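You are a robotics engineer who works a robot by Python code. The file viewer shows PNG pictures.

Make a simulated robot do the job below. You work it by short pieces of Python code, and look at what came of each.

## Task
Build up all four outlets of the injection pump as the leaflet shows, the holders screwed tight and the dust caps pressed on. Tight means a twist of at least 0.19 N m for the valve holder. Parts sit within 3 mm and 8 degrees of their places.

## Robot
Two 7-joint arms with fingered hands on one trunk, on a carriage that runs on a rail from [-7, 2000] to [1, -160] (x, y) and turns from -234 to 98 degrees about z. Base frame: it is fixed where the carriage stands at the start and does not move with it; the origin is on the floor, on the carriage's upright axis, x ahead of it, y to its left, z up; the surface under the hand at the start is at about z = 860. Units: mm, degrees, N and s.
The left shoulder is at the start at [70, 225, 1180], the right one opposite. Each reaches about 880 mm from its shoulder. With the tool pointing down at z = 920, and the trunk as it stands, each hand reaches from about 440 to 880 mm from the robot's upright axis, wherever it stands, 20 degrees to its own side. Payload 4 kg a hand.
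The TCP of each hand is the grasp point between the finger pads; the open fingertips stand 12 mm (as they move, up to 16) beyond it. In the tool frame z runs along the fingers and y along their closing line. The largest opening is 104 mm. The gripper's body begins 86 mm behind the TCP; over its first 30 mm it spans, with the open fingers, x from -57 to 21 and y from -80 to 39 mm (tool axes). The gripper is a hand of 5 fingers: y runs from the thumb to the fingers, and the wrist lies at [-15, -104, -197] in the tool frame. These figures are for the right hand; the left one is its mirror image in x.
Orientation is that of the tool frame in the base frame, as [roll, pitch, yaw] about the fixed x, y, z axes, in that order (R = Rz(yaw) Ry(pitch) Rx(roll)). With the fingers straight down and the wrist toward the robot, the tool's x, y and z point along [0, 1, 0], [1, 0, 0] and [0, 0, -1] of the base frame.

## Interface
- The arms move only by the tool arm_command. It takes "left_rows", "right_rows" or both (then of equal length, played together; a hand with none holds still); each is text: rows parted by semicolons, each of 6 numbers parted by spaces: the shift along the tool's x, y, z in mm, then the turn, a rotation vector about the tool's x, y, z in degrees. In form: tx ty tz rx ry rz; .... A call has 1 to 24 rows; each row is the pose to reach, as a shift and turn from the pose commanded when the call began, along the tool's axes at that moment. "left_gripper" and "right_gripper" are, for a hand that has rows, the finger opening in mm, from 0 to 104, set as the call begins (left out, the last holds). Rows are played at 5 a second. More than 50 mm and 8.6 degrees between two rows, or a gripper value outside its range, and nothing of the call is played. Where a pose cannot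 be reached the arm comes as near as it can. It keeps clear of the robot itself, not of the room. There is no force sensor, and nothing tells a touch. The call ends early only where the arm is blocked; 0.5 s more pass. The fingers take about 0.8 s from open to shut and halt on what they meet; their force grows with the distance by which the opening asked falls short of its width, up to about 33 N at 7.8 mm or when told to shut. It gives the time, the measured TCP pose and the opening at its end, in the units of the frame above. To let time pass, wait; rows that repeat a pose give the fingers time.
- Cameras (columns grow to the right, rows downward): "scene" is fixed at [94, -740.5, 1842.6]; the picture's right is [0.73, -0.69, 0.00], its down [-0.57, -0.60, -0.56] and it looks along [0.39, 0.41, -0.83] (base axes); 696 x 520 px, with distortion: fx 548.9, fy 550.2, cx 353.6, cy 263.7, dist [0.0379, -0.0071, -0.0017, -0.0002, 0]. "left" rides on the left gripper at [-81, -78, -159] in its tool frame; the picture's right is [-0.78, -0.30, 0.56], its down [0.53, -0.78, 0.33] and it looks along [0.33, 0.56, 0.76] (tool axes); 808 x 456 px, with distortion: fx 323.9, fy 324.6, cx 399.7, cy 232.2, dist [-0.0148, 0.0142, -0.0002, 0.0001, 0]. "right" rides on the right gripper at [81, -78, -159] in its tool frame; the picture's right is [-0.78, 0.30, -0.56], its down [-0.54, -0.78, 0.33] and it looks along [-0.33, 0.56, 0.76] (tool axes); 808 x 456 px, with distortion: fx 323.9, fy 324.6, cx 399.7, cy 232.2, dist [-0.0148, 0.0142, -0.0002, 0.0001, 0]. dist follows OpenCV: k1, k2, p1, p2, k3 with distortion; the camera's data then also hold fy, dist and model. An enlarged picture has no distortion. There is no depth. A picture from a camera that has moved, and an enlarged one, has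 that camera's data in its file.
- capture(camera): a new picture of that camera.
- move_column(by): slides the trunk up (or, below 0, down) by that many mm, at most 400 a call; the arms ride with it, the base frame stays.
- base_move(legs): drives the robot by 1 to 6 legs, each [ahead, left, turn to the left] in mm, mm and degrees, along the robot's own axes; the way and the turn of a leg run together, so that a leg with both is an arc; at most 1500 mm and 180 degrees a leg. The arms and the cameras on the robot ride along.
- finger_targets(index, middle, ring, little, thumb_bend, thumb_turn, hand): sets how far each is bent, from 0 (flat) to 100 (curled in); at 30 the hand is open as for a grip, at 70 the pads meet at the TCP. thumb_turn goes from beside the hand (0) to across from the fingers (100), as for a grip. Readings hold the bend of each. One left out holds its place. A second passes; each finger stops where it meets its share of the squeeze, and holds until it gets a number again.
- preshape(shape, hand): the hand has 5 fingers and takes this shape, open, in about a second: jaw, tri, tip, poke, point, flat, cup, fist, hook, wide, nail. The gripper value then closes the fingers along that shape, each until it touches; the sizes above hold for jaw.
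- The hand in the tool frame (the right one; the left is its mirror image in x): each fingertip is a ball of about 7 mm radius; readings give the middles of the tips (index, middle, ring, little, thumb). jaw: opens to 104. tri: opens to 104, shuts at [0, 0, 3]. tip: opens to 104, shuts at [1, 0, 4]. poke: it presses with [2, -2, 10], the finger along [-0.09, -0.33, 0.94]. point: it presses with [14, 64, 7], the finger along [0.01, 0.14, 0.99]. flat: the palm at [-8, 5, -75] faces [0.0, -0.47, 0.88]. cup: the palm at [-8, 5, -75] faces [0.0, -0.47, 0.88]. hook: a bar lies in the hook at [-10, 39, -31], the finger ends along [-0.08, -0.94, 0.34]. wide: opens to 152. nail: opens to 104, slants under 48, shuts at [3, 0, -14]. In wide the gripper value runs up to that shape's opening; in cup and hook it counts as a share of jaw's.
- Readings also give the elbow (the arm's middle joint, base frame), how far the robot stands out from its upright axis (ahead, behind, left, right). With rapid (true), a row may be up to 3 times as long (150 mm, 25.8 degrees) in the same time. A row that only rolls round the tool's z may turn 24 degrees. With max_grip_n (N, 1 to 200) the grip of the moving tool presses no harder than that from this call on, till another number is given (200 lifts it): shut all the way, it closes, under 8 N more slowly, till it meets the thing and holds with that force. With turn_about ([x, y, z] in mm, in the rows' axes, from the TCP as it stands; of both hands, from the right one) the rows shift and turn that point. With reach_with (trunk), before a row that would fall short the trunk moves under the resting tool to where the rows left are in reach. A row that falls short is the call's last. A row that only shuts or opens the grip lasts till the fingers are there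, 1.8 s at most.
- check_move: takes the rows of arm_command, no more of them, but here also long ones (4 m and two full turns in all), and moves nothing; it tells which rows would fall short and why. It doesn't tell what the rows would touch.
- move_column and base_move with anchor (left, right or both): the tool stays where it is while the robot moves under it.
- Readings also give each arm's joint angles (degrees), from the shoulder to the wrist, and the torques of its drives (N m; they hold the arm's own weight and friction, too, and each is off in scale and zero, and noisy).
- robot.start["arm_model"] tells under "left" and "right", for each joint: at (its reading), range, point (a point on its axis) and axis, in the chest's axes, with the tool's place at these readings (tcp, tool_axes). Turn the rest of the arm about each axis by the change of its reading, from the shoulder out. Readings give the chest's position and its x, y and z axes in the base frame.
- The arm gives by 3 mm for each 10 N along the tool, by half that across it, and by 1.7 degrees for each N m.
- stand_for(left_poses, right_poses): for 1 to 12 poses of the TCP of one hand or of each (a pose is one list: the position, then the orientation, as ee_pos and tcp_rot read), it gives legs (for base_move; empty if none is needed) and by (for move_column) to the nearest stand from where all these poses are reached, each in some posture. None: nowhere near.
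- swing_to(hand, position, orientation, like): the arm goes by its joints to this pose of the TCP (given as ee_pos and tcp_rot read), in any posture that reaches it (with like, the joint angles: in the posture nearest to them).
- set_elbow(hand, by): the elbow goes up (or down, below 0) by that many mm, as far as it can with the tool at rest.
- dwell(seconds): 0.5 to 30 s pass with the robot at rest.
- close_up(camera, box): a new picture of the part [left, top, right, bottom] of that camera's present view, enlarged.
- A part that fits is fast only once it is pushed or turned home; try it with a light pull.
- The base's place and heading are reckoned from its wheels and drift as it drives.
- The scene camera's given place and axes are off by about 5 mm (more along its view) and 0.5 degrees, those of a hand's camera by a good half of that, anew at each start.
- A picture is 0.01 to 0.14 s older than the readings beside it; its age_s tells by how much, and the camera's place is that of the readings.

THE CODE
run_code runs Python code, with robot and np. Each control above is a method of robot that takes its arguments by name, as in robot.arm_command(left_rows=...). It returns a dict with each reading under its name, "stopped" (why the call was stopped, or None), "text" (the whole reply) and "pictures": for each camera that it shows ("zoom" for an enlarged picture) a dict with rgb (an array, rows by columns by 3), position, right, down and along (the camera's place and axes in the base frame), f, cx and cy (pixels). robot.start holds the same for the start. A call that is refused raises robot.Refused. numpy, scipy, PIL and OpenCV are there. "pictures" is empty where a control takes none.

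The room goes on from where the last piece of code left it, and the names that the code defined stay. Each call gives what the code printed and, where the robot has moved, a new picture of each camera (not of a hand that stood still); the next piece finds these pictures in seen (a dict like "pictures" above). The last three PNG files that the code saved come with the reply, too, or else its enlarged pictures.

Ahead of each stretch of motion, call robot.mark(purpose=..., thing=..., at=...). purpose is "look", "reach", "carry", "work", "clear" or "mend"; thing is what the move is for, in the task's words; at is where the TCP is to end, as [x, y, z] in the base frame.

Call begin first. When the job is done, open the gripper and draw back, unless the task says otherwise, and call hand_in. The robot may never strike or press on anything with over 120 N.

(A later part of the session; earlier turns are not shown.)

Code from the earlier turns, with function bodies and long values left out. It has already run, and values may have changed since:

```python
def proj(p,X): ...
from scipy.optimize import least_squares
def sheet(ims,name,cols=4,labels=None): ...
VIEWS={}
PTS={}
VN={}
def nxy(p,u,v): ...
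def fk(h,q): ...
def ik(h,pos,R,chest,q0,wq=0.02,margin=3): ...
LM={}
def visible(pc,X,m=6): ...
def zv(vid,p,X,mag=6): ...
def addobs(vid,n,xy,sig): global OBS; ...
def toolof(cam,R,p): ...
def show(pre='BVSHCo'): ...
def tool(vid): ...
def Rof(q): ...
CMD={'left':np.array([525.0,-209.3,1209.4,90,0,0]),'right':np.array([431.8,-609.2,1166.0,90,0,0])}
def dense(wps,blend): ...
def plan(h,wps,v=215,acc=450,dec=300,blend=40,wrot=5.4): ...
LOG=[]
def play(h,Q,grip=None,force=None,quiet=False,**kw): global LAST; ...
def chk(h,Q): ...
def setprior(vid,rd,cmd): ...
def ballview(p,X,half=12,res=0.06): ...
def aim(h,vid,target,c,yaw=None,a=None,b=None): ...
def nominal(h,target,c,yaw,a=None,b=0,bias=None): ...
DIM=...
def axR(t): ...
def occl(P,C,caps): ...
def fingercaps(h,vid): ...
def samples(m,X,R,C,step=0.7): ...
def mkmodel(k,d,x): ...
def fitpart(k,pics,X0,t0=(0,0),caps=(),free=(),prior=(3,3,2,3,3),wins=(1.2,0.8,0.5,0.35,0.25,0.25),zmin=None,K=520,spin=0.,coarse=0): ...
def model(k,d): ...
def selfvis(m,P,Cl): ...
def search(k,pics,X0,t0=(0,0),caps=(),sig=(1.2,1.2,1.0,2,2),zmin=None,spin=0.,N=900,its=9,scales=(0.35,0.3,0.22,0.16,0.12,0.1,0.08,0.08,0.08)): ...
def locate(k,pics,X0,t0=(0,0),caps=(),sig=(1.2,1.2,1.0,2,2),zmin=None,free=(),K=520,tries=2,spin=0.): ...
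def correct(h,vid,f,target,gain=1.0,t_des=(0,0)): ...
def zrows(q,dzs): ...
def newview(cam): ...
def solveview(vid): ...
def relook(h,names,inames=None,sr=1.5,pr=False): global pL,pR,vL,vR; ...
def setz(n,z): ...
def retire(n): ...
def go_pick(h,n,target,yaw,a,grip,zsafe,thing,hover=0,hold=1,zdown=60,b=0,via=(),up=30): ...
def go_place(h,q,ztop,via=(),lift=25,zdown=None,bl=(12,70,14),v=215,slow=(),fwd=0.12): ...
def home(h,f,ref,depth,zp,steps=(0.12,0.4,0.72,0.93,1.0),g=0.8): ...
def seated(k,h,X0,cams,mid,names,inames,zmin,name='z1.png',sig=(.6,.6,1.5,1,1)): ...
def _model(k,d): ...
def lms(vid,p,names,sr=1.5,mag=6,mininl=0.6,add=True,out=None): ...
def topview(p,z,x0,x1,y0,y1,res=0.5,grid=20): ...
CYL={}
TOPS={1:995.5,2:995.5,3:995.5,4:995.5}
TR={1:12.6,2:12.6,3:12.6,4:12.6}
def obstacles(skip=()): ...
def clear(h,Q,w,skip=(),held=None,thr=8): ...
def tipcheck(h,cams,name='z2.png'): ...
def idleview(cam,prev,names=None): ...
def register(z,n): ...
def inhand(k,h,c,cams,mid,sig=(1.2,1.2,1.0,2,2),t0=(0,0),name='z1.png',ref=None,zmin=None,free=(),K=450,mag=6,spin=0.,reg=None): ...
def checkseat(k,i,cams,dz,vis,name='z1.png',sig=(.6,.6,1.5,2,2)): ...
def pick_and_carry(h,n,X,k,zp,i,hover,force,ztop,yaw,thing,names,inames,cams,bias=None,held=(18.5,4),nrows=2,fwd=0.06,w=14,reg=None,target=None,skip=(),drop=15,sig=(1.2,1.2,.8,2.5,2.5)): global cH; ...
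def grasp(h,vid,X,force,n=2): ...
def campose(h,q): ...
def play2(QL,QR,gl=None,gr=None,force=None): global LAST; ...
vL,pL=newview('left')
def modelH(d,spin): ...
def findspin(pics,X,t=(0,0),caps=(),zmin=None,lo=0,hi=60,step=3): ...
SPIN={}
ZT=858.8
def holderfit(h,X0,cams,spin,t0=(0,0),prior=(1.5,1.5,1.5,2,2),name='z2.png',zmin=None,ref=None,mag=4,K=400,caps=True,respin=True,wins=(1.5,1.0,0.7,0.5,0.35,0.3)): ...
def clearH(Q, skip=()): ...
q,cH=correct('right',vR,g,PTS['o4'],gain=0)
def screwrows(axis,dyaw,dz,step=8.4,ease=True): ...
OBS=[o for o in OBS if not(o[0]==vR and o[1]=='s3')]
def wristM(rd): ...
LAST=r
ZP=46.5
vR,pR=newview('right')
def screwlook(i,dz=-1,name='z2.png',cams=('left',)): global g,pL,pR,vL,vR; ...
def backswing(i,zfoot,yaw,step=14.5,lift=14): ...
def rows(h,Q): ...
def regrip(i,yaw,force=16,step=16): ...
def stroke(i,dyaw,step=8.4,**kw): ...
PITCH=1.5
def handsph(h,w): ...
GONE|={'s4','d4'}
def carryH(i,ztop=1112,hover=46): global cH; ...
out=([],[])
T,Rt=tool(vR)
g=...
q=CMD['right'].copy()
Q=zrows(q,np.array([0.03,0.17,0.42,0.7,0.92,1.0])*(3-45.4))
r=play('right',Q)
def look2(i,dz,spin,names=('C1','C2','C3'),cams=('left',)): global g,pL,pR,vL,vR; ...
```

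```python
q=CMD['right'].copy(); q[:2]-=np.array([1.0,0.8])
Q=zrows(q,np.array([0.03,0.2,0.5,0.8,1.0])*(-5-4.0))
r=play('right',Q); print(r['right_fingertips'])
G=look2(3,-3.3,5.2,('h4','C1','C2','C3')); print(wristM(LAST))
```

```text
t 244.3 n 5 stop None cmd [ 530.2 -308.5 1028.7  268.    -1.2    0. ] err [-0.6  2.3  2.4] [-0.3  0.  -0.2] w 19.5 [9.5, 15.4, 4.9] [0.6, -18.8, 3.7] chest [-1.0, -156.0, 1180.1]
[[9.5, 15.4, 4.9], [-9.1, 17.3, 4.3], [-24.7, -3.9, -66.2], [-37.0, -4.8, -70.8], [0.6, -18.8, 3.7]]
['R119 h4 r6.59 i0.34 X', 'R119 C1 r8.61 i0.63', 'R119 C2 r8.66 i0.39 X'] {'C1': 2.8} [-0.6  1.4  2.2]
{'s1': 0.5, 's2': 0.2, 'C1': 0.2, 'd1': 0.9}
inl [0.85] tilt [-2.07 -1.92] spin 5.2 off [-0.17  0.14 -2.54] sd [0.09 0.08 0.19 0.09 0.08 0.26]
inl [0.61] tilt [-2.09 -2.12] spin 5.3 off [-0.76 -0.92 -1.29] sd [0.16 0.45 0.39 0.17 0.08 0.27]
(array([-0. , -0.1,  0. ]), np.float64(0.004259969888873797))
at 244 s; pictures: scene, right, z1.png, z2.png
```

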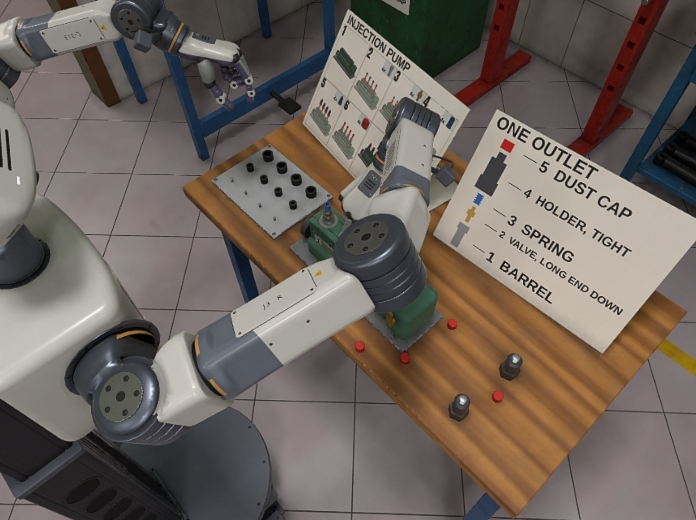

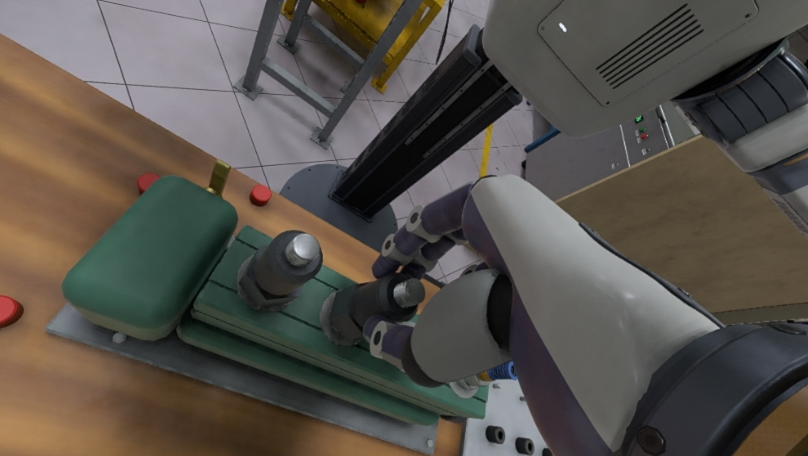

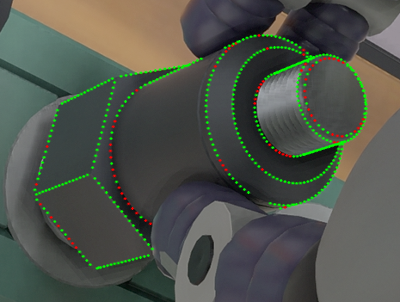

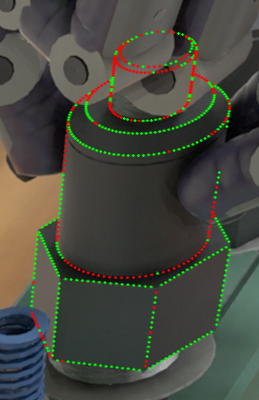

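```python
HS={'h4':2.1}
def hobs(vid,p,n,sr=1.5,show=None):
    H=DIM['H']['L']; X0=PTS[n]-[0,0,H]; z=zv(vid,p,X0+[0,0,35],4 if VIEWS[vid]['cam']=='right' else 6)
    cp=fingercaps('right',vR)
    X,t,s=search('H',[z],X0,(0,0),cp,np.array([sr*.7,sr*.7,.03,.1,.1]),None,HS[n],N=400,its=5,scales=(0.6,0.5,0.4,0.3,0.2))
    f=fitpart('H',[z],X,t,caps=cp,prior=(sr,sr,.05,.15,.15),wins=(0.7,0.5,0.35,0.3),spin=HS[n],K=300)
    m=n+'m'; PTS[m]=X0+[0,0,40]; mid=f['X']+axR(f['t'])@[0,0,40]
    if f['inl'][0]>0.5: addobs(vid,m,nxy(z,*proj(z,mid)[0]),0.1/np.linalg.norm(mid-z['position']))
    if show is not None: show[0].append(f['ims'][0]); show[1].append('%s i%.2f'%(n,f['inl'][0]))
    return f
def solveR(names,hn,name=None):
    global vR,pR
    vR,pR=newview('right')
    for sr in (2.5,1.0):
        OBS[:]=[o for o in OBS if o[0]!=vR]; out=([],[])
        for n in hn: hobs(vR,pR,n,sr,out)
        if sr>2: solveview(vR)
        lms(vR,pR,names,sr=sr,out=out,mininl=0.5); e=solveview(vR)
    print(out[1],e,'true-cmd',tool(vR)[0]-CMD['right'][:3])
    if name: sheet(out[0],name,5)
VN[vR]=VN[vR]*0
solveR(['C1','C2','C3'],['h4'],'z3.png')
def look2(i,dz,spin,names=('C1','C2','C3'),hn=(),solve=True):
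    global g,vL,pL
    if solve: solveR(list(names),hn)
    vL,pL=idleview('left',vL); lms(vL,pL,[n for n in ('s1','s2','C1','d1') if n not in GONE],sr=1.0); print(solveview(vL))
    G=[]
    for k,c in enumerate((['right'],['left'])):
        G.append(holderfit('right',PTS['o%d'%i]+[0,0,dz],c,spin,ref=PTS['o%d'%i],respin=False,prior=(1.5,1.,1.5,2,2),name='z%d.png'%(k+1)))
        print('   pinch off',G[-1]['X']+axR(G[-1]['t'])@[0,0,ZP]-PTS['o%d'%i])
    g=G[1]; return G
G=look2(3,-2,5.2,solve=False)
```

```text
['h4 i0.80', 'R119 C1 r8.47 i0.76', 'R119 C2 r8.69 i0.40 X'] {'h4m': 0.6, 'C1': 0.6} true-cmd [-1.9  1.4  2.7]
{'s1': 0.4, 's2': 0.5, 'C1': 0.3, 'd1': 0.6}
inl [0.87] tilt [-2.08 -1.94] spin 5.2 off [-1.44  0.19 -2.04] sd [0.09 0.08 0.19 0.08 0.08 0.26]
   pinch off [-3.   1.9 44.4]
inl [0.6] tilt [-2.1  -2.12] spin 5.3 off [-0.78 -1.   -1.41] sd [0.16 0.46 0.4  0.17 0.08 0.27]
   pinch off [-2.5  0.7 45. ]
at 244 s; pictures: z3.png, z1.png, z2.png
```

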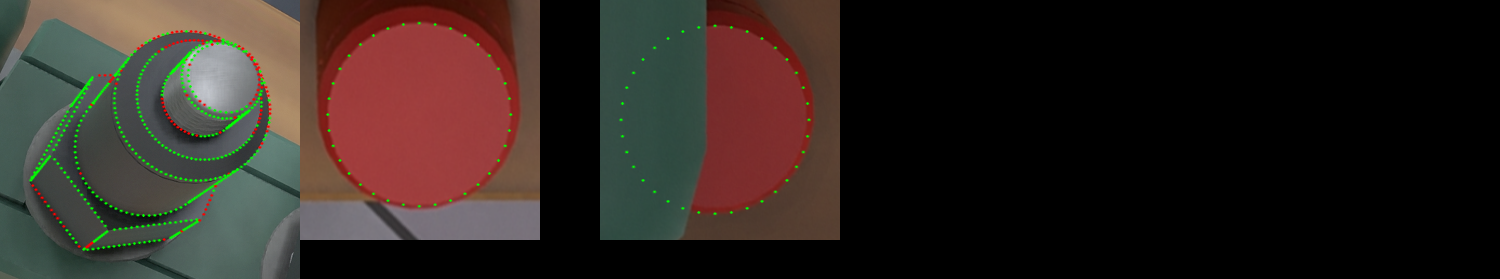

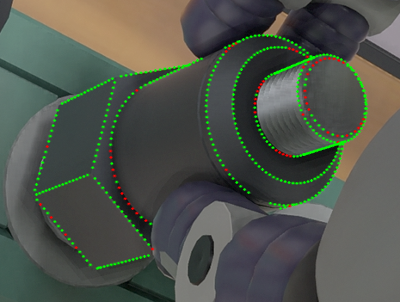

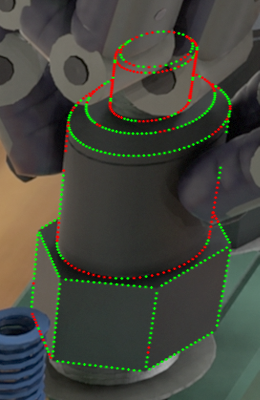

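```python
q0=CMD['right'].copy(); d=np.array([2.2,-1.6,0,0,0,0])
r=play('right',[q0+d*0.4,q0+d*0.85,q0+d]); print(r['right_fingertips'])
G=look2(3,-3.0,5.2,hn=['h4']); print(wristM(LAST))
```

```text
t 245.4 n 3 stop None cmd [ 532.4 -310.1 1028.7  268.    -1.2    0. ] err [-0.4  1.5  1.6] [-0.2  0.1 -0.2] w 19.3 [9.4, 14.6, 3.6] [0.6, -18.8, 3.7] chest [0.3, -157.1, 1179.7]
[[9.4, 14.6, 3.6], [-8.4, 17.2, 4.7], [-24.7, -3.9, -66.2], [-37.0, -4.8, -70.8], [0.6, -18.8, 3.7]]
['h4 i0.92', 'R121 C1 r8.48 i0.78', 'R121 C2 r8.72 i0.41 X'] {'h4m': 0.4, 'C1': 0.2} true-cmd [-1.2  0.9  1.5]
{'s1': 0.3, 's2': 0.1, 'C1': 0.3, 'd1': 0.4}
inl [0.86] tilt [0.11 0.06] spin 5.2 off [-0.02 -0.02 -3.34] sd [0.09 0.08 0.21 0.08 0.07 0.26]
   pinch off [ 0.  -0.1 43.2]
inl [0.63] tilt [-0.14 -0.15] spin 5.3 off [ 0.03 -0.33 -3.46] sd [0.16 0.44 0.38 0.18 0.09 0.26]
   pinch off [-0.1 -0.2 43. ]
(array([-0.4,  0.1, -0.1]), np.float64(-0.07020401814038464))
at 245 s; pictures: scene, z1.png, z2.png
```

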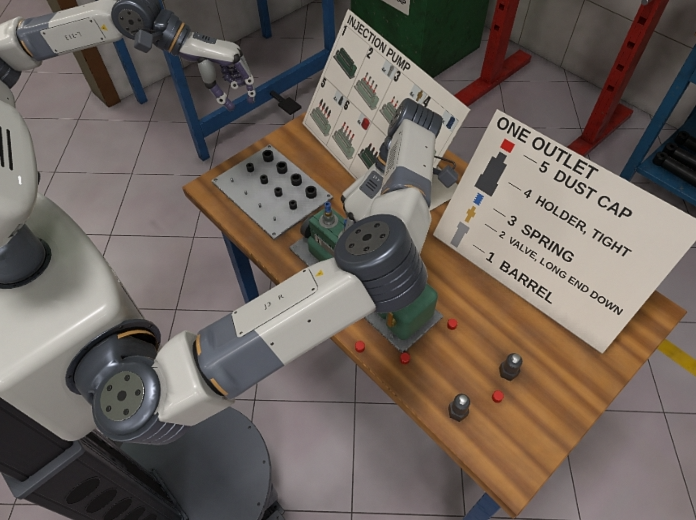

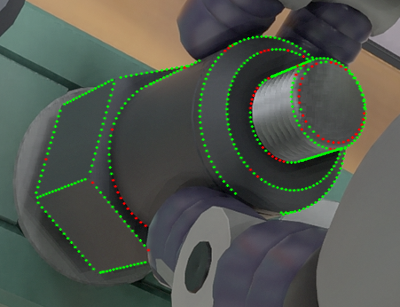

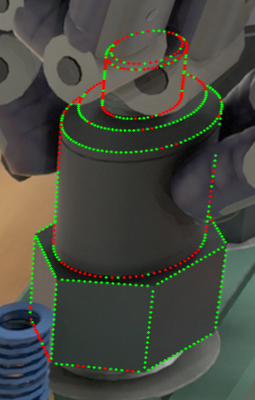

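```python
T,Rt=tool(vR); print('pinch in tool',Rt.T@(G[0]['X']+[0,0,ZP]-T))
GONE|={'s3','d3'}; TOPS[3]=1050; TR[3]=14
for dy in (-278,-288,-295,-305,-320):
    Q=screwrows(PTS['o3'],dy,dy/360*PITCH,abs(dy)/22.9); print(dy,len(Q),chk('right',Q)[:300]); clear('right',Q,20,skip=('out3',),thr=12)
print(robot.start['arm_model']['right'])
for h,q,r in LOG[-34:]:
    if h=='right' and (q[3]<25 or q[3]>260): print(q[1],q[3],r['right_joint angles'],r['right_elbow'])
```

```text
pinch in tool [-1.9 -0.2  3. ]
-278 24 every row is in reach
right fingertips at the last pose, as now bent (base frame): [[538.0, -322.0, 1024.0], [520.0, -321.0, 1024.0], [508.0, -296.0, 1093.0], [497.0, -293.0, 1097.0], [535.0, -287.0, 1024.0]]
clearance: ['out4-tdip 6.9@7.8']
-288 24 every row is in reach
right fingertips at the last pose, as now bent (base frame): [[535.0, -323.0, 1024.0], [518.0, -319.0, 1024.0], [510.0, -292.0, 1093.0], [500.0, -287.0, 1097.0], [539.0, -288.0, 1024.0]]
clearance: ['out4-tdip 6.9@7.4']
-295 24 every row is in reach
right fingertips at the last pose, as now bent (base frame): [[533.0, -323.0, 1024.0], [516.0, -317.0, 1024.0], [512.0, -290.0, 1093.0], [502.0, -283.0, 1097.0], [541.0, -289.0, 1024.0]]
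clearance: ['out4-tdip 6.9@7.2']
-305 24 every row is in reach
right fingertips at the last pose, as now bent (base frame): [[530.0, -323.0, 1024.0], [515.0, -314.0, 1024.0], [516.0, -287.0, 1093.0], [507.0, -279.0, 1097.0], [544.0, -291.0, 1024.0]]
clearance: ['out4-tdip 6.9@7.0']
-320 24 right hand would fall short: row 24 (row 24: joint 3, 7 at its end (1 is at the shoulder); short by 1.0 mm and 6.0 degrees; another posture of the arm reaches the last pose; with reach_with the robot looks for a place from which the rows are in reach)
right fingertips at the last pose, as now bent (
clearance: ['out4-tdip 6.9@6.8']
{'at': [20.85, 84.45, 18.54, 113.06, 85.99, -94.22, 21.25], 'range': [[-66.0, 170.0], [-23.0, 147.0], [-147.0, 147.0], [2.0, 144.0], [-164.0, 164.0], [-115.0, 115.0], [-172.0, 172.0]], 'point': [[70.0, -155.0, 0.0], [70.0, -225.0, 0.0], [73.5, -326.5, -9.2], [97.1, -564.0, -18.0], [175.3, -545.6, 48.5], [327.2, -466.9, 183.0], [360.3, -466.9, 139.1]], 'axis': [[0.0, -1.0, 0.0], [-0.9345, 0.0, -0.356], [0.0344, -0.9953, -0.0903], [-0.6331, -0.0916, 0.7687], [0.6981, 0.3616, 0.618], [0.2895, -0.932, 0.2182], [0.6018, -0.0001, -0.7987]], 'slides': [False, False, False, False, False, False, False], 'tcp': [431.6, -451.9, -14.2], 'tool_axes': [[-0.0001, 1.0, -0.0002], [1.0, 0.0001, -0.0001], [-0.0001, -0.0002, -1.0]]}
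-364.4105497499777 270.0 [111.0, 24.5, -123.1, 65.5, 140.5, -110.5, -146.5] [366.9, -507.6, 1282.8]
-365.8451873105067 20.0 [118.9, 29.3, -119.4, 105.6, 85.3, -101.2, 137.4] [343.3, -536.4, 1320.4]
-364.4098825430282 15.0 [120.0, 28.5, -120.8, 104.1, 88.8, -100.3, 141.7] [343.3, -531.0, 1323.2]
-365.5628628380605 275.0 [105.5, 26.7, -110.9, 67.5, 129.2, -115.0, -144.5] [373.6, -518.5, 1257.0]
-365.5628628380605 275.0 [105.5, 26.7, -110.8, 67.5, 129.3, -115.0, -144.3] [373.6, -518.5, 1257.0]
-364.48692957902136 -5.0 [119.5, 23.7, -123.4, 95.1, 100.1, -103.9, 154.6] [350.5, -502.9, 1327.7]
-365.5628628380605 275.0 [105.0, 26.7, -109.9, 67.0, 128.8, -115.7, -144.4] [372.3, -517.1, 1254.3]
-365.5628628380605 275.0 [104.9, 26.7, -109.8, 67.1, 128.8, -115.6, -144.2] [374.2, -518.9, 1254.4]
-364.48692957902136 -5.0 [118.1, 24.5, -121.3, 95.2, 98.6, -105.6, 154.8] [354.5, -504.6, 1317.4]
-365.67166898160815 268.0 [103.8, 28.2, -108.0, 66.7, 130.5, -114.5, -138.1] [372.4, -525.5, 1246.0]
-365.67166898160815 268.0 [103.8, 28.2, -108.0, 66.7, 130.4, -114.5, -138.0] [370.3, -526.2, 1246.7]
-364.5229387484248 -10.0 [118.8, 22.9, -123.8, 92.8, 102.6, -104.8, 157.9] [357.8, -501.1, 1325.8]
-307.8025399042739 268.0 [112.3, 19.0, -116.4, 62.7, 142.6, -113.4, -136.3] [374.9, -475.4, 1295.8]
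-307.70253990427386 268.0 [109.9, 19.1, -118.7, 64.5, 141.7, -108.9, -137.6] [380.5, -479.1, 1280.5]
-308.5025399042739 268.0 [109.3, 19.5, -118.4, 65.4, 141.1, -108.1, -137.3] [378.3, -478.5, 1278.0]
-310.1025399042739 268.0 [109.0, 19.5, -118.4, 64.8, 140.9, -108.3, -137.7] [382.1, -482.8, 1277.5]
at 245 s; pictures: scene
```

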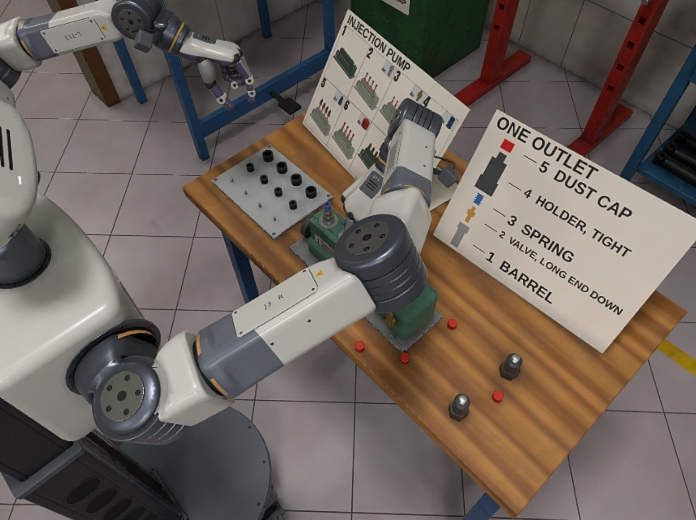

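```python
cP0=np.array([-0.3,0.8,4.0]); cP=np.array([-1.2,0.3,4.0])
r=stroke(3,-292,12.75); TOT=292; cP=cP0.copy()
g['X'][2]=PTS['o3'][2]-3.35
screwlook(3,-1.2)
```

```text
t 250.7 n 24 stop None cmd [ 532.8 -307.4 1027.5  -24.    -1.2    0. ] err [0.  0.1 2.3] [-0.2 -0.2 -0.3] w 20.6 [8.7, 14.8, 2.5] [0.6, -18.8, 3.7] chest [0.4, -157.5, 1179.8]
inl [0.75] tilt [-0.03 -0.05] spin 17.8 off [-0.12 -0.06 -4.52] sd [0.05 0.09 0.09 0.08 0.05 0.22]
yaw -24.0 read -24.3 spin-yaw 41.8 M [-0.47 -0.77  0.49] tau 0.06 tips [8.7, 14.8, 2.5] [-8.4, 17.2, 4.7] [0.6, -18.8, 3.7] [116.9, 12.8, -123.5, 81.3, 114.8, -107.9, 169.6]
at 251 s; pictures: scene, right, z2.png
```

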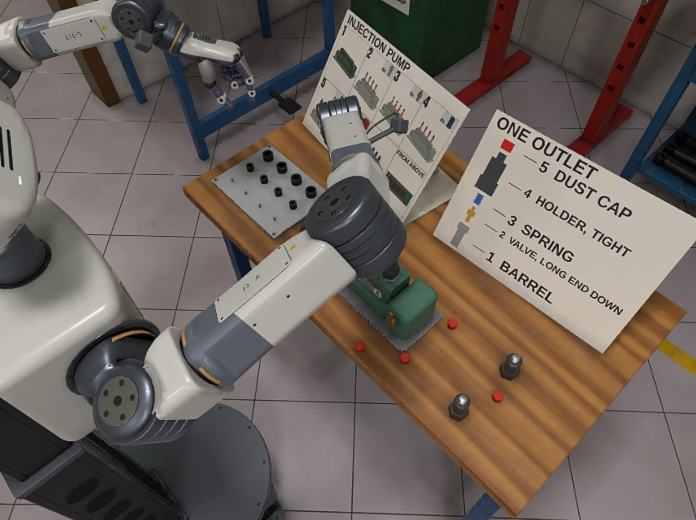

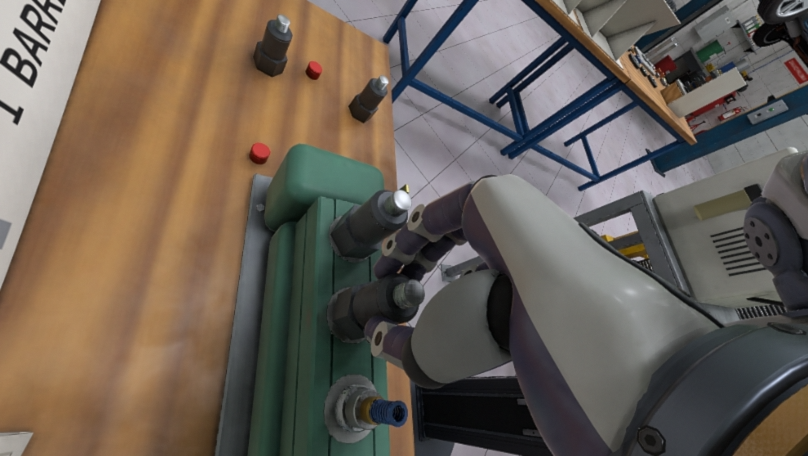

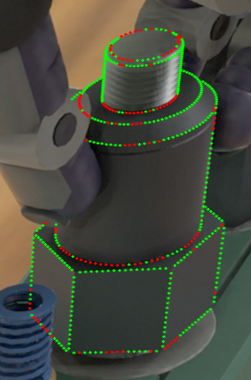

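```python
TOPS[4]=1030; TR[4]=14.1; CYL['nip4']=(PTS['o4'][:2],7,1030,1044)
Q=backswing(3,g['X'][2],268,16); o=clear('right',Q,37,skip=('out3',),thr=8); print(len(Q))
def cycle(i,yaw0,dyaw,force=16,look=True):
    global TOT
    regrip(i,yaw0,force=force); s0=g['spin']
    stroke(i,-dyaw,max(dyaw/22.9,min(12.,dyaw/6)))
    screwlook(i,-dyaw/360*PITCH)
    slip=(g['spin']-(s0-dyaw)+15)%60-15; TOT+=dyaw-slip; print('slip %.1f total %.1f'%(slip,TOT))
TOT=287.4
if all(float(s.split()[1].split('@')[0])>2 for s in o): cycle(3,268,292)
```

```text
clearance: ['nip4-imid 7.9@0.0', 'out4-idip 2.6@0.0']
23
t 256.5 n 23 stop None cmd [ 532.4 -307.6 1030.   268.    -1.2    0. ] err [-0.9  0.4 -1.5] [ 0.3 -0.  -0.1] w 37.8 [7.5, 26.6, 3.6] [0.1, -25.8, 3.1] chest [-0.3, -156.9, 1177.4]
22.5 [7.5, 19.2, 3.1] [-9.3, 17.6, 4.6] [0.4, -19.6, 3.5] [101.3, 22.1, -102.5, 64.6, 130.7, -114.2, -131.5]
t 262.9 n 24 stop None cmd [ 532.2 -306.6 1028.8  -24.    -1.2    0. ] err [-0.9  0.5 -0.3] [ 0.1 -0.4  0. ] w 22.0 [8.8, 16.4, 2.9] [0.2, -17.5, 2.1] chest [-0.4, -157.1, 1181.0]
inl [0.76] tilt [-0.05 -0.04] spin 30.2 off [-0.11 -0.09 -5.82] sd [0.05 0.09 0.09 0.08 0.05 0.2 ]
yaw -24.0 read -24.0 spin-yaw 54.2 M [-0.66  0.61 -0.21] tau 0.06 tips [8.8, 16.4, 2.9] [-9.3, 17.6, 4.6] [0.2, -17.5, 2.1] [118.5, 11.8, -126.1, 81.7, 116.6, -105.7, 168.7]
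slip 4.4 total 575.0
at 263 s; pictures: scene, z2.png
```

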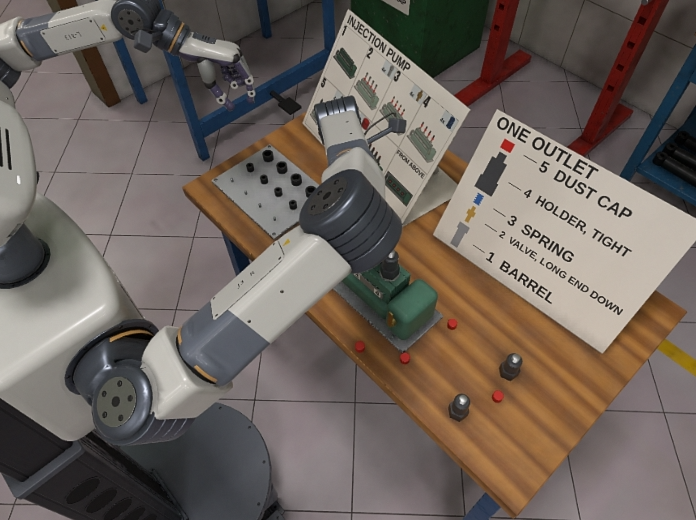

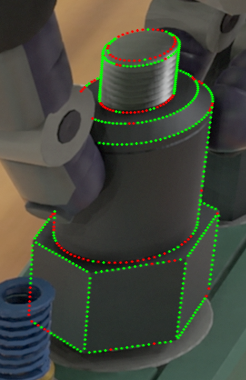

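```python
cycle(3,268,292)
if abs(g['X'][2]-PTS['o3'][2]-(-3.35-TOT/240))<0.4: cycle(3,268,292)
```

```text
t 268.6 n 23 stop None cmd [ 532.4 -307.6 1028.7  268.    -1.2    0. ] err [-0.4 -1.1  0.1] [ 0.1 -0.   0.1] w 37.9 [9.1, 25.5, 4.0] [-0.7, -27.3, 3.0] chest [-0.5, -156.3, 1178.2]
22.0 [9.1, 15.8, 3.9] [-9.1, 18.1, 3.1] [-0.1, -18.1, 1.4] [100.2, 22.4, -101.1, 64.7, 129.5, -114.7, -131.3]
t 275.4 n 24 stop None cmd [ 532.2 -306.6 1027.5  -24.    -1.2    0. ] err [ 0.7 -1.6 -1.4] [-0.5 -0.1 -0.3] w 20.5 [8.4, 14.9, 3.8] [-1.0, -19.2, 3.2] chest [0.4, -156.8, 1179.8]
inl [0.76] tilt [-0.   -0.11] spin 39.5 off [-0.14 -0.07 -6.98] sd [0.05 0.09 0.09 0.08 0.05 0.2 ]
yaw -24.0 read -24.3 spin-yaw 3.5 M [-0.71 -0.73  0.51] tau 0.08 tips [8.4, 14.9, 3.8] [-9.1, 17.6, 4.1] [-1.0, -19.2, 3.2] [117.0, 12.4, -124.2, 81.3, 115.1, -107.6, 169.4]
slip 1.2 total 865.8
t 281.1 n 23 stop None cmd [ 532.4 -307.6 1027.5  268.    -1.2    0. ] err [ 0.1 -0.8 -1.4] [-0.1  0.2 -0.1] w 35.5 [9.3, 26.3, 4.3] [0.1, -27.1, 2.4] chest [0.2, -156.3, 1179.6]
22.8 [9.4, 17.0, 4.1] [-8.9, 17.9, 4.8] [-0.2, -18.0, 1.5] [100.4, 22.1, -102.0, 64.6, 129.9, -114.3, -131.3]
t 287.5 n 24 stop None cmd [ 532.2 -306.6 1026.3  -24.    -1.2    0. ] err [ 0.1  0.5 -0.2] [-0.3 -0.1  0.1] w 20.1 [9.4, 17.0, 4.1] [-0.9, -18.1, 2.5] chest [0.9, -157.9, 1180.1]
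inl [0.69] tilt [-0.02 -0.  ] spin 50.6 off [-0.17 -0.08 -8.26] sd [0.05 0.09 0.1  0.09 0.05 0.26]
yaw -24.0 read -23.9 spin-yaw 14.6 M [-0.75 -0.08  0.18] tau 0.09 tips [9.4, 17.0, 4.1] [-8.7, 16.7, 3.6] [-0.9, -18.1, 2.5] [118.0, 11.8, -125.6, 81.5, 116.1, -106.3, 168.7]
slip 3.1 total 1154.7
at 287 s; pictures: scene, z2.png
```

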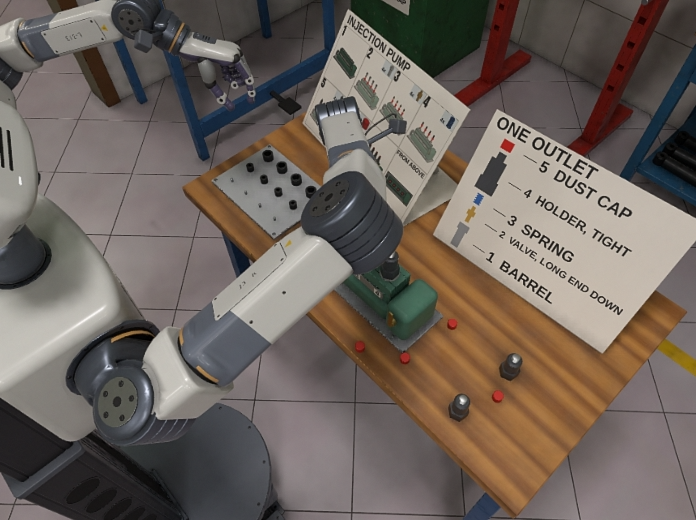

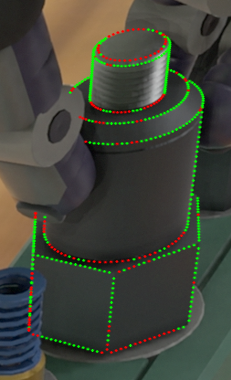

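```python
def laststroke(i,dyaw,w=None):
    axis=PTS['o%d'%i]; q0=CMD['right'].copy()
    w=np.array([.5]+[1]*18+[.85,.7,.55,.45,.3]) if w is None else np.array(w); s=np.cumsum(w)/w.sum(); Q=[]
    for u in s:
        q=q0.copy(); q[3]-=dyaw*u; q[2]-=dyaw/360*PITCH*u; q[:2]=axis[:2]-(Rof(q)@cP)[:2]; Q.append(q)
    Q=np.array(Q); t=chk('right',Q); assert t.startswith('every'),t
    robot.mark(purpose='work',thing='valve holder',at=Q[-1,:3].tolist())
    return play('right',Q,rapid=True)
def account(i,s0,dyaw):
    global TOT
    screwlook(i,-dyaw/360*PITCH)
    slip=(g['spin']-(s0-dyaw)+10)%60-10; TOT+=dyaw-slip; print('slip %.1f total %.1f'%(slip,TOT), LAST['right_joint torques'][4:])
regrip(3,268,force=26); s0=g['spin']
laststroke(3,292); account(3,s0,292)
```

```text
t 293.2 n 23 stop None cmd [ 532.4 -307.6 1026.3  268.    -1.2    0. ] err [0.6 1.  0.1] [ 0.1  0.1 -0.1] w 36.8 [9.7, 24.7, 4.4] [0.2, -26.5, 3.7] chest [0.7, -156.2, 1184.0]
16.7 [9.7, 16.8, 4.0] [-9.5, 15.8, 3.8] [0.5, -17.2, 3.4] [99.9, 22.2, -101.7, 64.8, 129.4, -113.8, -131.3]
t 300.8 n 24 stop None cmd [ 532.2 -306.6 1025.   -24.    -1.2    0. ] err [ 0.1  0.2 -0.4] [-0.3 -0.1  0.7] w 15.6 [9.0, 15.6, 3.5] [-5.2, -16.7, 1.1] chest [-0.0, -156.9, 1181.6]
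inl [0.78] tilt [-0.01 -0.08] spin 15.1 off [-0.1  -0.04 -9.35] sd [0.05 0.09 0.09 0.08 0.05 0.22]
yaw -24.0 read -23.3 spin-yaw 39.1 M [-0.61 -0.29  0.4 ] tau 0.20 tips [9.0, 15.6, 3.5] [-8.6, 17.1, 4.2] [-5.2, -16.7, 1.1] [117.0, 12.3, -124.5, 81.6, 114.8, -106.8, 168.8]
slip 16.5 total 1430.2 [0.29, -0.69, 0.14]
at 301 s; pictures: scene, right, z2.png
```

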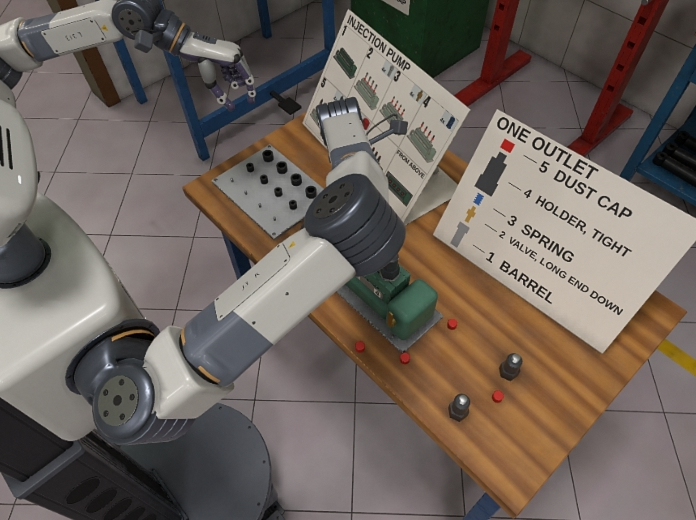

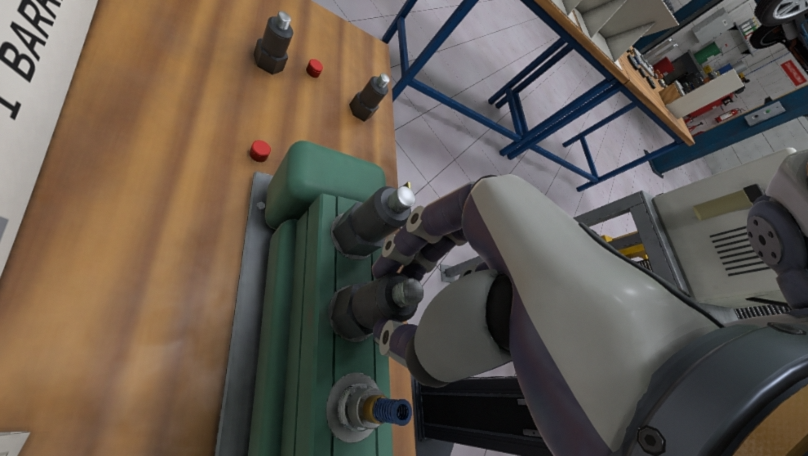

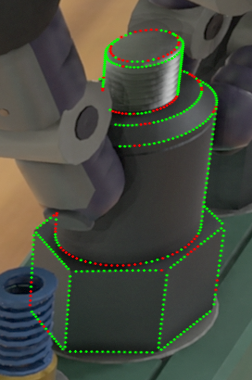

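```python
def wrench(rd,base):
    q=np.array(rd['right_joint angles']); p,R,pts,ax=fk('right',q)
    J=np.array([np.r_[np.cross(a,(p+R@cP-o))/1000,a] for a,o in zip(ax,pts)])
    d=np.array(rd['right_joint torques'])-base; sg=np.array([.3,.3,.3,.2,.05,.05,.03])
    w=np.linalg.lstsq(J/sg[:,None],d/sg,rcond=None)[0]; C=np.linalg.inv((J/sg[:,None]).T@(J/sg[:,None]))
    return w,np.sqrt(np.diag(C)),d-J@w
L=[r for h,q,r in LOG if h=='right' and q[3]==-24]
with np.printoptions(precision=2):
    for r in L: print(r['time'],r['right_joint torques'],r['right_tcp_rot'],r['right_joint angles'])
    base=np.mean([r['right_joint torques'] for r in L[:-1]],0)
    for r in L: print(wrench(r,base))
    L=[r for h,q,r in LOG if h=='right' and q[3]==140]
    for r in L: print(r['time'],r['right_joint torques'],r['right_tcp_rot'],r['right_joint angles'])
    base=np.mean([r['right_joint torques'] for r in L[-3:-1]],0)
    for r in L[-3:]: print(wrench(r,base))
```

```text
250.7 [14.57, -0.87, 6.75, -4.14, 0.79, -0.63, -0.07] [178.7, -0.3, -24.3] [116.9, 12.8, -123.5, 81.3, 114.8, -107.9, 169.6]
262.9 [16.83, 1.33, 6.26, -6.26, -0.76, -0.53, 0.2] [179.0, -0.3, -24.0] [118.5, 11.8, -126.1, 81.7, 116.6, -105.7, 168.7]
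275.4 [15.74, -0.87, 6.83, -4.65, 0.72, -0.86, -0.03] [178.4, -0.3, -24.3] [117.0, 12.4, -124.2, 81.3, 115.1, -107.6, 169.4]
287.5 [16.53, 0.59, 6.63, -4.91, -0.01, -0.77, 0.1] [178.6, -0.2, -23.9] [118.0, 11.8, -125.6, 81.5, 116.1, -106.3, 168.7]
300.8 [17.88, 0.44, 7.55, -5.04, 0.29, -0.69, 0.14] [178.6, -0.2, -23.3] [117.0, 12.3, -124.5, 81.6, 114.8, -106.8, 168.8]
(array([-1.46,  2.04, -1.99, -0.24,  0.18, -0.04]), array([1.1 , 0.84, 0.51, 0.18, 0.23, 0.1 ]), array([-0.02,  0.02,  0.04, -0.  , -0.  , -0.  ,  0.  ]))
(array([ 3.5 , -2.57,  0.84,  0.24, -0.09,  0.02]), array([1.09, 0.83, 0.51, 0.18, 0.23, 0.1 ]), array([-0.11,  0.08,  0.18, -0.  , -0.  , -0.  ,  0.  ]))
(array([-0.4 ,  2.4 ,  0.27, -0.31,  0.38, -0.16]), array([1.1 , 0.84, 0.51, 0.18, 0.23, 0.1 ]), array([ 0.14, -0.09, -0.23,  0.  ,  0.  ,  0.  , -0.  ]))
(array([-1.78, -1.9 ,  0.95,  0.31, -0.49,  0.2 ]), array([1.09, 0.83, 0.51, 0.18, 0.23, 0.1 ]), array([-0.03,  0.02,  0.06, -0.  , -0.  , -0.  ,  0.  ]))
(array([-3.33, -1.12,  3.68,  0.66, -0.74,  0.17]), array([1.09, 0.84, 0.51, 0.18, 0.22, 0.1 ]), array([ 0.06, -0.04, -0.09,  0.  ,  0.  ,  0.  , -0.  ]))
124.2 [12.47, 0.29, 9.0, -2.04, 0.01, 0.81, -0.03] [178.3, -0.1, 140.1] [81.8, 54.4, -70.3, 111.0, 86.4, -65.4, 6.0]
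125.7 [13.5, 0.45, 9.09, -1.62, 0.0, 0.64, 0.06] [178.3, -0.2, 140.2] [80.6, 54.5, -70.6, 111.1, 85.6, -64.3, 5.7]
126.4 [12.34, 1.22, 8.93, -1.54, 0.0, 0.86, 0.04] [178.3, -0.1, 140.2] [80.2, 54.5, -70.7, 111.1, 85.2, -64.0, 5.7]
191.1 [11.44, -4.61, 8.3, -4.19, 0.15, 0.46, -0.05] [178.5, 0.1, 140.0] [121.7, 59.9, -122.3, 110.1, 107.9, -42.8, -7.7]
205.3 [11.7, -5.01, 9.02, -3.98, 0.3, 0.68, 0.0] [178.8, -0.2, 140.0] [122.0, 59.8, -122.5, 109.8, 108.5, -43.1, -8.0]
232.5 [12.27, -5.12, 10.41, -3.87, 0.42, 1.62, 0.38] [178.7, 0.0, 140.7] [118.2, 60.7, -118.0, 109.6, 107.0, -44.9, -8.3]
(array([-0.12, -0.68, -0.43,  0.04, -0.03,  0.01]), array([1.08, 0.71, 0.59, 0.16, 0.23, 0.12]), array([ 0.06, -0.02, -0.08,  0.  ,  0.  ,  0.  , -0.  ]))
(array([ 0.12,  0.68,  0.43, -0.04,  0.02, -0.01]), array([1.09, 0.71, 0.59, 0.16, 0.23, 0.12]), array([-0.06,  0.02,  0.08, -0.  , -0.  , -0.  ,  0.  ]))
(array([-0.85,  3.29,  0.9 ,  0.08, -0.74, -0.76]), array([1.07, 0.69, 0.59, 0.16, 0.22, 0.12]), array([-0.32,  0.08,  0.42, -0.  , -0.  , -0.01,  0.  ]))
at 301 s; pictures: none, as the robot has not moved
```

```python
s0=g['spin']
Q=screwrows(PTS['o3'],-11,-0.04,3.7); Q=np.vstack([CMD['right'],Q]); t=chk('right',Q); print(t[:200]); assert t.startswith('every')
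robot.mark(purpose='work',thing='valve holder',at=Q[-1,:3].tolist())
r=play('right',Q,grip=0,force=33); account(3,s0,11)
print(LAST['right_joint torques'],wrench(LAST,np.mean([r['right_joint torques'] for h,q,r in LOG if h=='right' and q[3]==-24][:4],0))[0])
```

```text
every row is in reach
right fingertips at the last pose, as now bent (base frame): [[531.0, -323.0, 1021.0], [515.0, -315.0, 1021.0], [515.0, -287.0, 1091.0], [506.0, -279.0, 1096.0], [538.0, -289.0, 
t 302.2 n 5 stop None cmd [ 532.3 -306.7 1025.   -35.    -1.2    0. ] err [-2.9  1.9 -0.7] [0.  0.2 0.6] w 14.2 [9.5, 18.1, 4.4] [-2.5, -15.9, 1.4] chest [-0.9, -155.7, 1180.7]
inl [0.71] tilt [-0.01 -0.02] spin 12.0 off [-0.14 -0.07 -9.43] sd [0.05 0.09 0.09 0.08 0.05 0.22]
yaw -35.0 read -34.4 spin-yaw 47.0 M [-0.34  1.1  -0.28] tau 0.26 tips [9.5, 18.1, 4.4] [-10.1, 14.5, 3.5] [-2.5, -15.9, 1.4] [120.2, 8.4, -132.9, 77.1, 126.7, -103.7, 172.4]
slip 7.9 total 1433.3 [-1.16, -0.2, 0.44]
[18.82, 1.74, 5.5, -7.57, -1.16, -0.2, 0.44] [ 5.5 -3.4  3.1  0.5 -0.3 -0.2]
at 302 s; pictures: scene, right, z2.png
```

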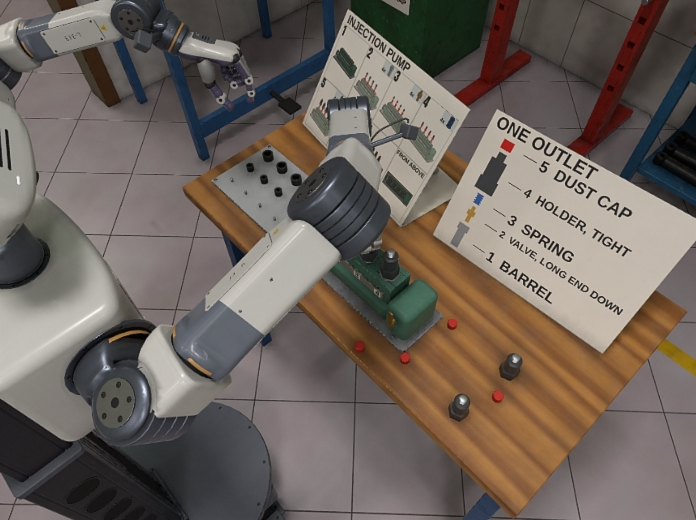

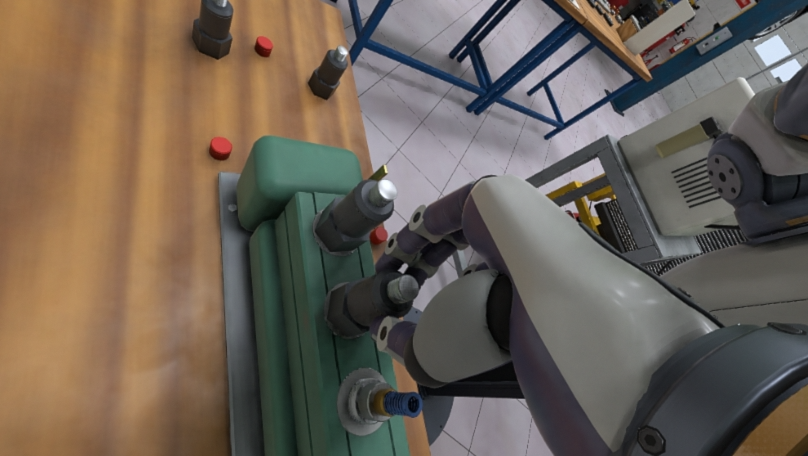

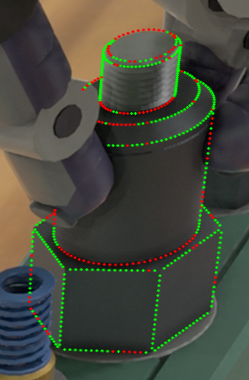

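```python
RL=[(q,r) for h,q,r in LOG if h=='right']
def wdat(r):
    q=np.array(r['right_joint angles']); p,R,pts,ax=fk('right',q); return ax[4:7]@R, np.array(r['right_joint torques'])[4:7], R.T@np.array([0,0,-1.])
D=[wdat(r) for q,r in RL]
rr=np.array([15.,104,201]); rr/=np.linalg.norm(rr)
tt=np.array([r['time'] for q,r in RL])
loaded=(np.abs(tt-230.9)<.2)|(np.abs(tt-232.5)<.2)|(tt>300)
dq=np.vstack([np.zeros(7),np.diff([r['right_joint angles'] for q,r in RL],axis=0)])[:,4:7]
def taus(x):
    s=1+x[:3]; z=x[3:6]; f=x[6:9]
    return np.array([np.linalg.solve(A,(t-z-f*np.tanh(d/1.0))/s)@rr/rr[2] for (A,t,gv),d in zip(D,dq)])-x[9]
sol=least_squares(lambda x:np.r_[taus(x)[~loaded]/0.04,x[:3]/0.07,x[3:6]/0.1,x[6:9]/0.1],np.zeros(10),loss='soft_l1')
ta=taus(sol.x); t0=taus(np.zeros(10))
with np.printoptions(precision=3): print(sol.x,len(D),'sd',ta[~loaded].std(),t0[~loaded].std())
for (q,r),a,b in list(zip(RL,ta,t0))[-50:]:
    print(r['time'],q[3],'%.2f %.2f'%(a,b),'lag %.1f'%(((r['right_tcp_rot'][2]-q[3]+180)%360)-180),r['right_gripper_width'])
```

```text
[ 0.019  0.063  0.145  0.238 -0.149 -0.001 -0.115 -0.049 -0.008 -0.013] 62 sd 0.03577216837415715 0.061414666104896175
146.3 270.0 0.04 0.04 lag -0.1 20.7
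148.1 270.0 -0.01 -0.01 lag -0.1 20.7
149.4 270.0 -0.03 -0.04 lag -0.1 20.6
152.2 180.0 0.07 -0.02 lag 0.0 21.1
156.7 20.0 0.01 0.08 lag 0.2 21.0
161.3 225.0 -0.03 -0.08 lag 0.2 37.9
162.5 225.0 -0.08 -0.14 lag 0.2 25.8
166.2 105.0 0.04 0.04 lag 0.0 23.6
168.9 135.0 -0.07 -0.10 lag 0.1 38.4
173.0 225.0 -0.01 -0.03 lag 0.2 38.4
174.1 225.0 -0.03 -0.09 lag 0.1 22.3
176.5 165.0 0.01 -0.12 lag 0.0 19.2
180.7 15.0 0.01 0.06 lag -0.2 19.2
185.8 275.0 0.01 0.00 lag 0.1 37.2
187.0 275.0 -0.02 -0.03 lag 0.0 22.9
191.1 140.0 -0.01 -0.13 lag 0.0 20.2
195.5 -5.0 0.02 0.07 lag 0.0 20.7
200.8 275.0 0.03 0.03 lag 0.1 38.8
202.2 275.0 -0.05 -0.06 lag 0.0 22.1
205.3 140.0 -0.00 -0.12 lag 0.0 20.5
208.5 -5.0 -0.06 -0.01 lag 0.2 20.0
214.2 268.0 0.02 0.02 lag 0.3 36.3
215.7 268.0 -0.01 -0.02 lag 0.2 19.2
218.1 168.0 0.07 0.01 lag 0.0 19.1
220.3 83.0 0.03 0.06 lag 0.0 19.2
222.9 -10.0 -0.02 -0.02 lag -0.2 19.2
227.6 205.0 0.04 -0.01 lag 0.1 37.9
229.0 205.0 -0.04 -0.10 lag 0.0 22.6
230.9 155.0 0.30 0.22 lag 0.2 19.7
232.5 140.0 0.36 0.30 lag 0.7 17.0
236.2 180.0 0.00 -0.02 lag 0.1 42.5
236.9 180.0 0.02 -0.04 lag 0.1 28.1
241.2 268.0 -0.00 -0.01 lag -0.3 19.7
242.9 268.0 0.03 0.02 lag -0.2 19.2
244.3 268.0 0.02 0.00 lag -0.2 19.5
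245.4 268.0 -0.05 -0.07 lag -0.2 19.3
250.7 -24.0 0.02 0.06 lag -0.3 20.6
256.5 268.0 0.03 0.02 lag -0.1 37.8
257.6 268.0 -0.03 -0.06 lag -0.1 22.5
262.9 -24.0 -0.01 0.06 lag 0.0 22.0
268.6 268.0 0.05 0.04 lag 0.1 37.9
270.2 268.0 -0.02 -0.05 lag 0.0 22.0
275.4 -24.0 0.04 0.08 lag -0.3 20.5
281.1 268.0 0.02 0.01 lag -0.1 35.5
282.3 268.0 -0.05 -0.08 lag -0.2 22.8
287.5 -24.0 0.03 0.09 lag 0.1 20.1
293.2 268.0 -0.07 -0.09 lag -0.1 36.8
295.5 268.0 0.02 -0.00 lag -0.1 16.7
300.8 -24.0 0.13 0.20 lag 0.7 15.6
302.2 -35.0 0.21 0.26 lag 0.6 14.2
at 302 s; pictures: none, as the robot has not moved
```

```python
XT=sol.x.copy()
def twist(r=None,prev=None):
    r=LAST if r is None else r; A,t,gv=wdat(r)
    prev=[x for h,q,x in LOG if h=='right'][-2] if prev is None else prev
    d=(np.array(r['right_joint angles'])-prev['right_joint angles'])[4:7]
    return np.linalg.solve(A,(t-XT[3:6]-XT[6:9]*np.tanh(d))/(1+XT[:3]))@rr/rr[2]-XT[9]
Q=backswing(3,g['X'][2],170,16); o=clear('right',Q,37,skip=('out3',),thr=8)
regrip(3,170,force=26); print('twist %.2f'%twist()); s0=g['spin']
r=stroke(3,-30,6); print('twist %.2f'%twist()); account(3,s0,30)
```

```text
clearance: ['nip4-tdip 6.9@16.0', 'out2-idip 5.4@17.0', 'out4-tdip 2.9@17.0']
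t 306.6 n 17 stop None cmd [ 531.1 -308.1 1025.1  170.    -1.2    0. ] err [-0.5  1.7  2. ] [-0.   0.   0.1] w 39.3 [9.4, 25.1, 3.3] [-0.5, -26.4, 2.9] chest [-0.6, -157.4, 1180.4]
19.1 [9.2, 15.4, 3.5] [-8.3, 15.8, 2.6] [0.0, -19.3, 3.2] [105.9, 50.8, -104.7, 98.6, 124.1, -55.8, -42.1]
twist 0.03
t 310.1 n 6 stop None cmd [ 530.7 -307.8 1025.   140.    -1.2    0. ] err [-3.1  2.5  0.6] [-0.1 -0.2  0.7] w 15.5 [9.9, 12.8, 2.6] [-6.9, -17.5, 1.9] chest [-1.2, -156.0, 1180.0]
twist 0.31
inl [0.73] tilt [-0.02 -0.03] spin 11.3 off [-0.13 -0.06 -9.52] sd [0.05 0.09 0.09 0.08 0.06 0.22]
yaw 140.0 read 140.7 spin-yaw 51.3 M [-1.12 -0.78  0.72] tau 0.23 tips [9.9, 12.8, 2.6] [-8.5, 17.9, 3.7] [-6.9, -17.5, 1.9] [118.0, 52.6, -118.2, 111.6, 100.9, -40.9, 4.3]
slip 29.4 total 1433.9 [-0.67, 1.04, 0.1]
at 310 s; pictures: scene, right, z2.png
```

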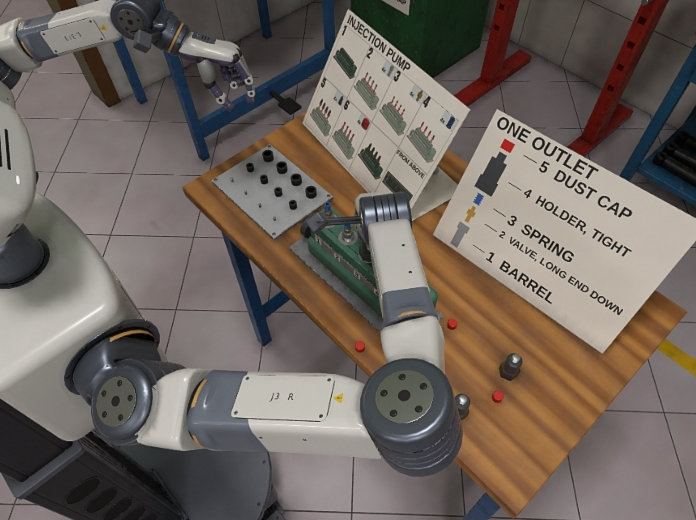

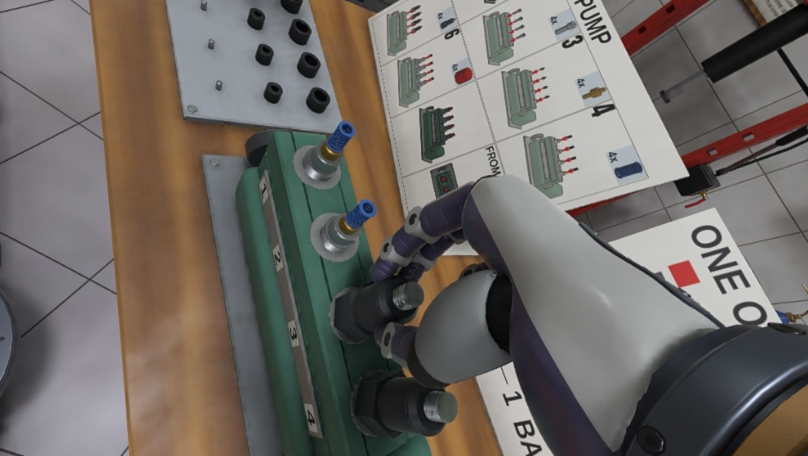

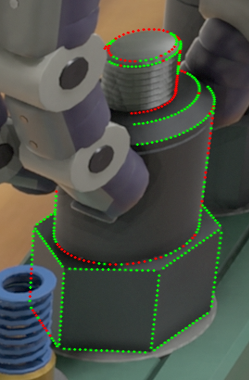

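```python
def installed(i):
    PTS['h%d'%i]=PTS['o%d'%i]+[-0.05,-0.05,-9.45+DIM['H']['L']]; HS['h%d'%i]=g['spin']
    TOPS[i]=1030; TR[i]=14.1; CYL['nip%d'%i]=(PTS['o%d'%i][:2],7,1030,1044)
installed(3)
X=np.r_[PTS['H4'][:2],ZT+ZP]
Q=go_pick('right','H4',X-[1.0,0,-0.2],180,-1.2,42,1100,'valve holder',zdown=85,up=50,hold=1,via=[[515,-420,1085,152,-1.2,0]])
o=clear('right',Q,42,thr=10); print(Q)
```

```text
clearance: ['H4-mtip 6.9@13.4', 'out3-mtip 7.0@0.0']
[[ 530.7 -307.8 1025.   140.    -1.2    0. ]
 [ 530.7 -307.8 1035.4  140.    -1.2    0. ]
 [ 530.7 -307.8 1063.3  140.    -1.2    0. ]
 [ 528.3 -325.3 1096.1  141.9   -1.2    0. ]
 [ 522.4 -367.  1092.1  146.3   -1.2    0. ]
 [ 515.6 -408.1 1083.9  151.    -1.2    0. ]
 [ 507.2 -447.8 1071.4  156.    -1.2    0. ]
 [ 497.4 -485.8 1055.1  161.3   -1.2    0. ]
 [ 487.3 -523.3 1038.1  166.6   -1.2    0. ]
 [ 477.3 -560.9 1021.   171.9   -1.2    0. ]
 [ 467.6 -596.9 1001.   177.    -1.2    0. ]
 [ 462.4 -616.5  966.4  179.7   -1.2    0. ]
 [ 461.9 -618.3  936.   180.    -1.2    0. ]
 [ 461.9 -618.3  917.1  180.    -1.2    0. ]
 [ 461.9 -618.3  909.9  180.    -1.2    0. ]]
at 310 s; pictures: scene
```

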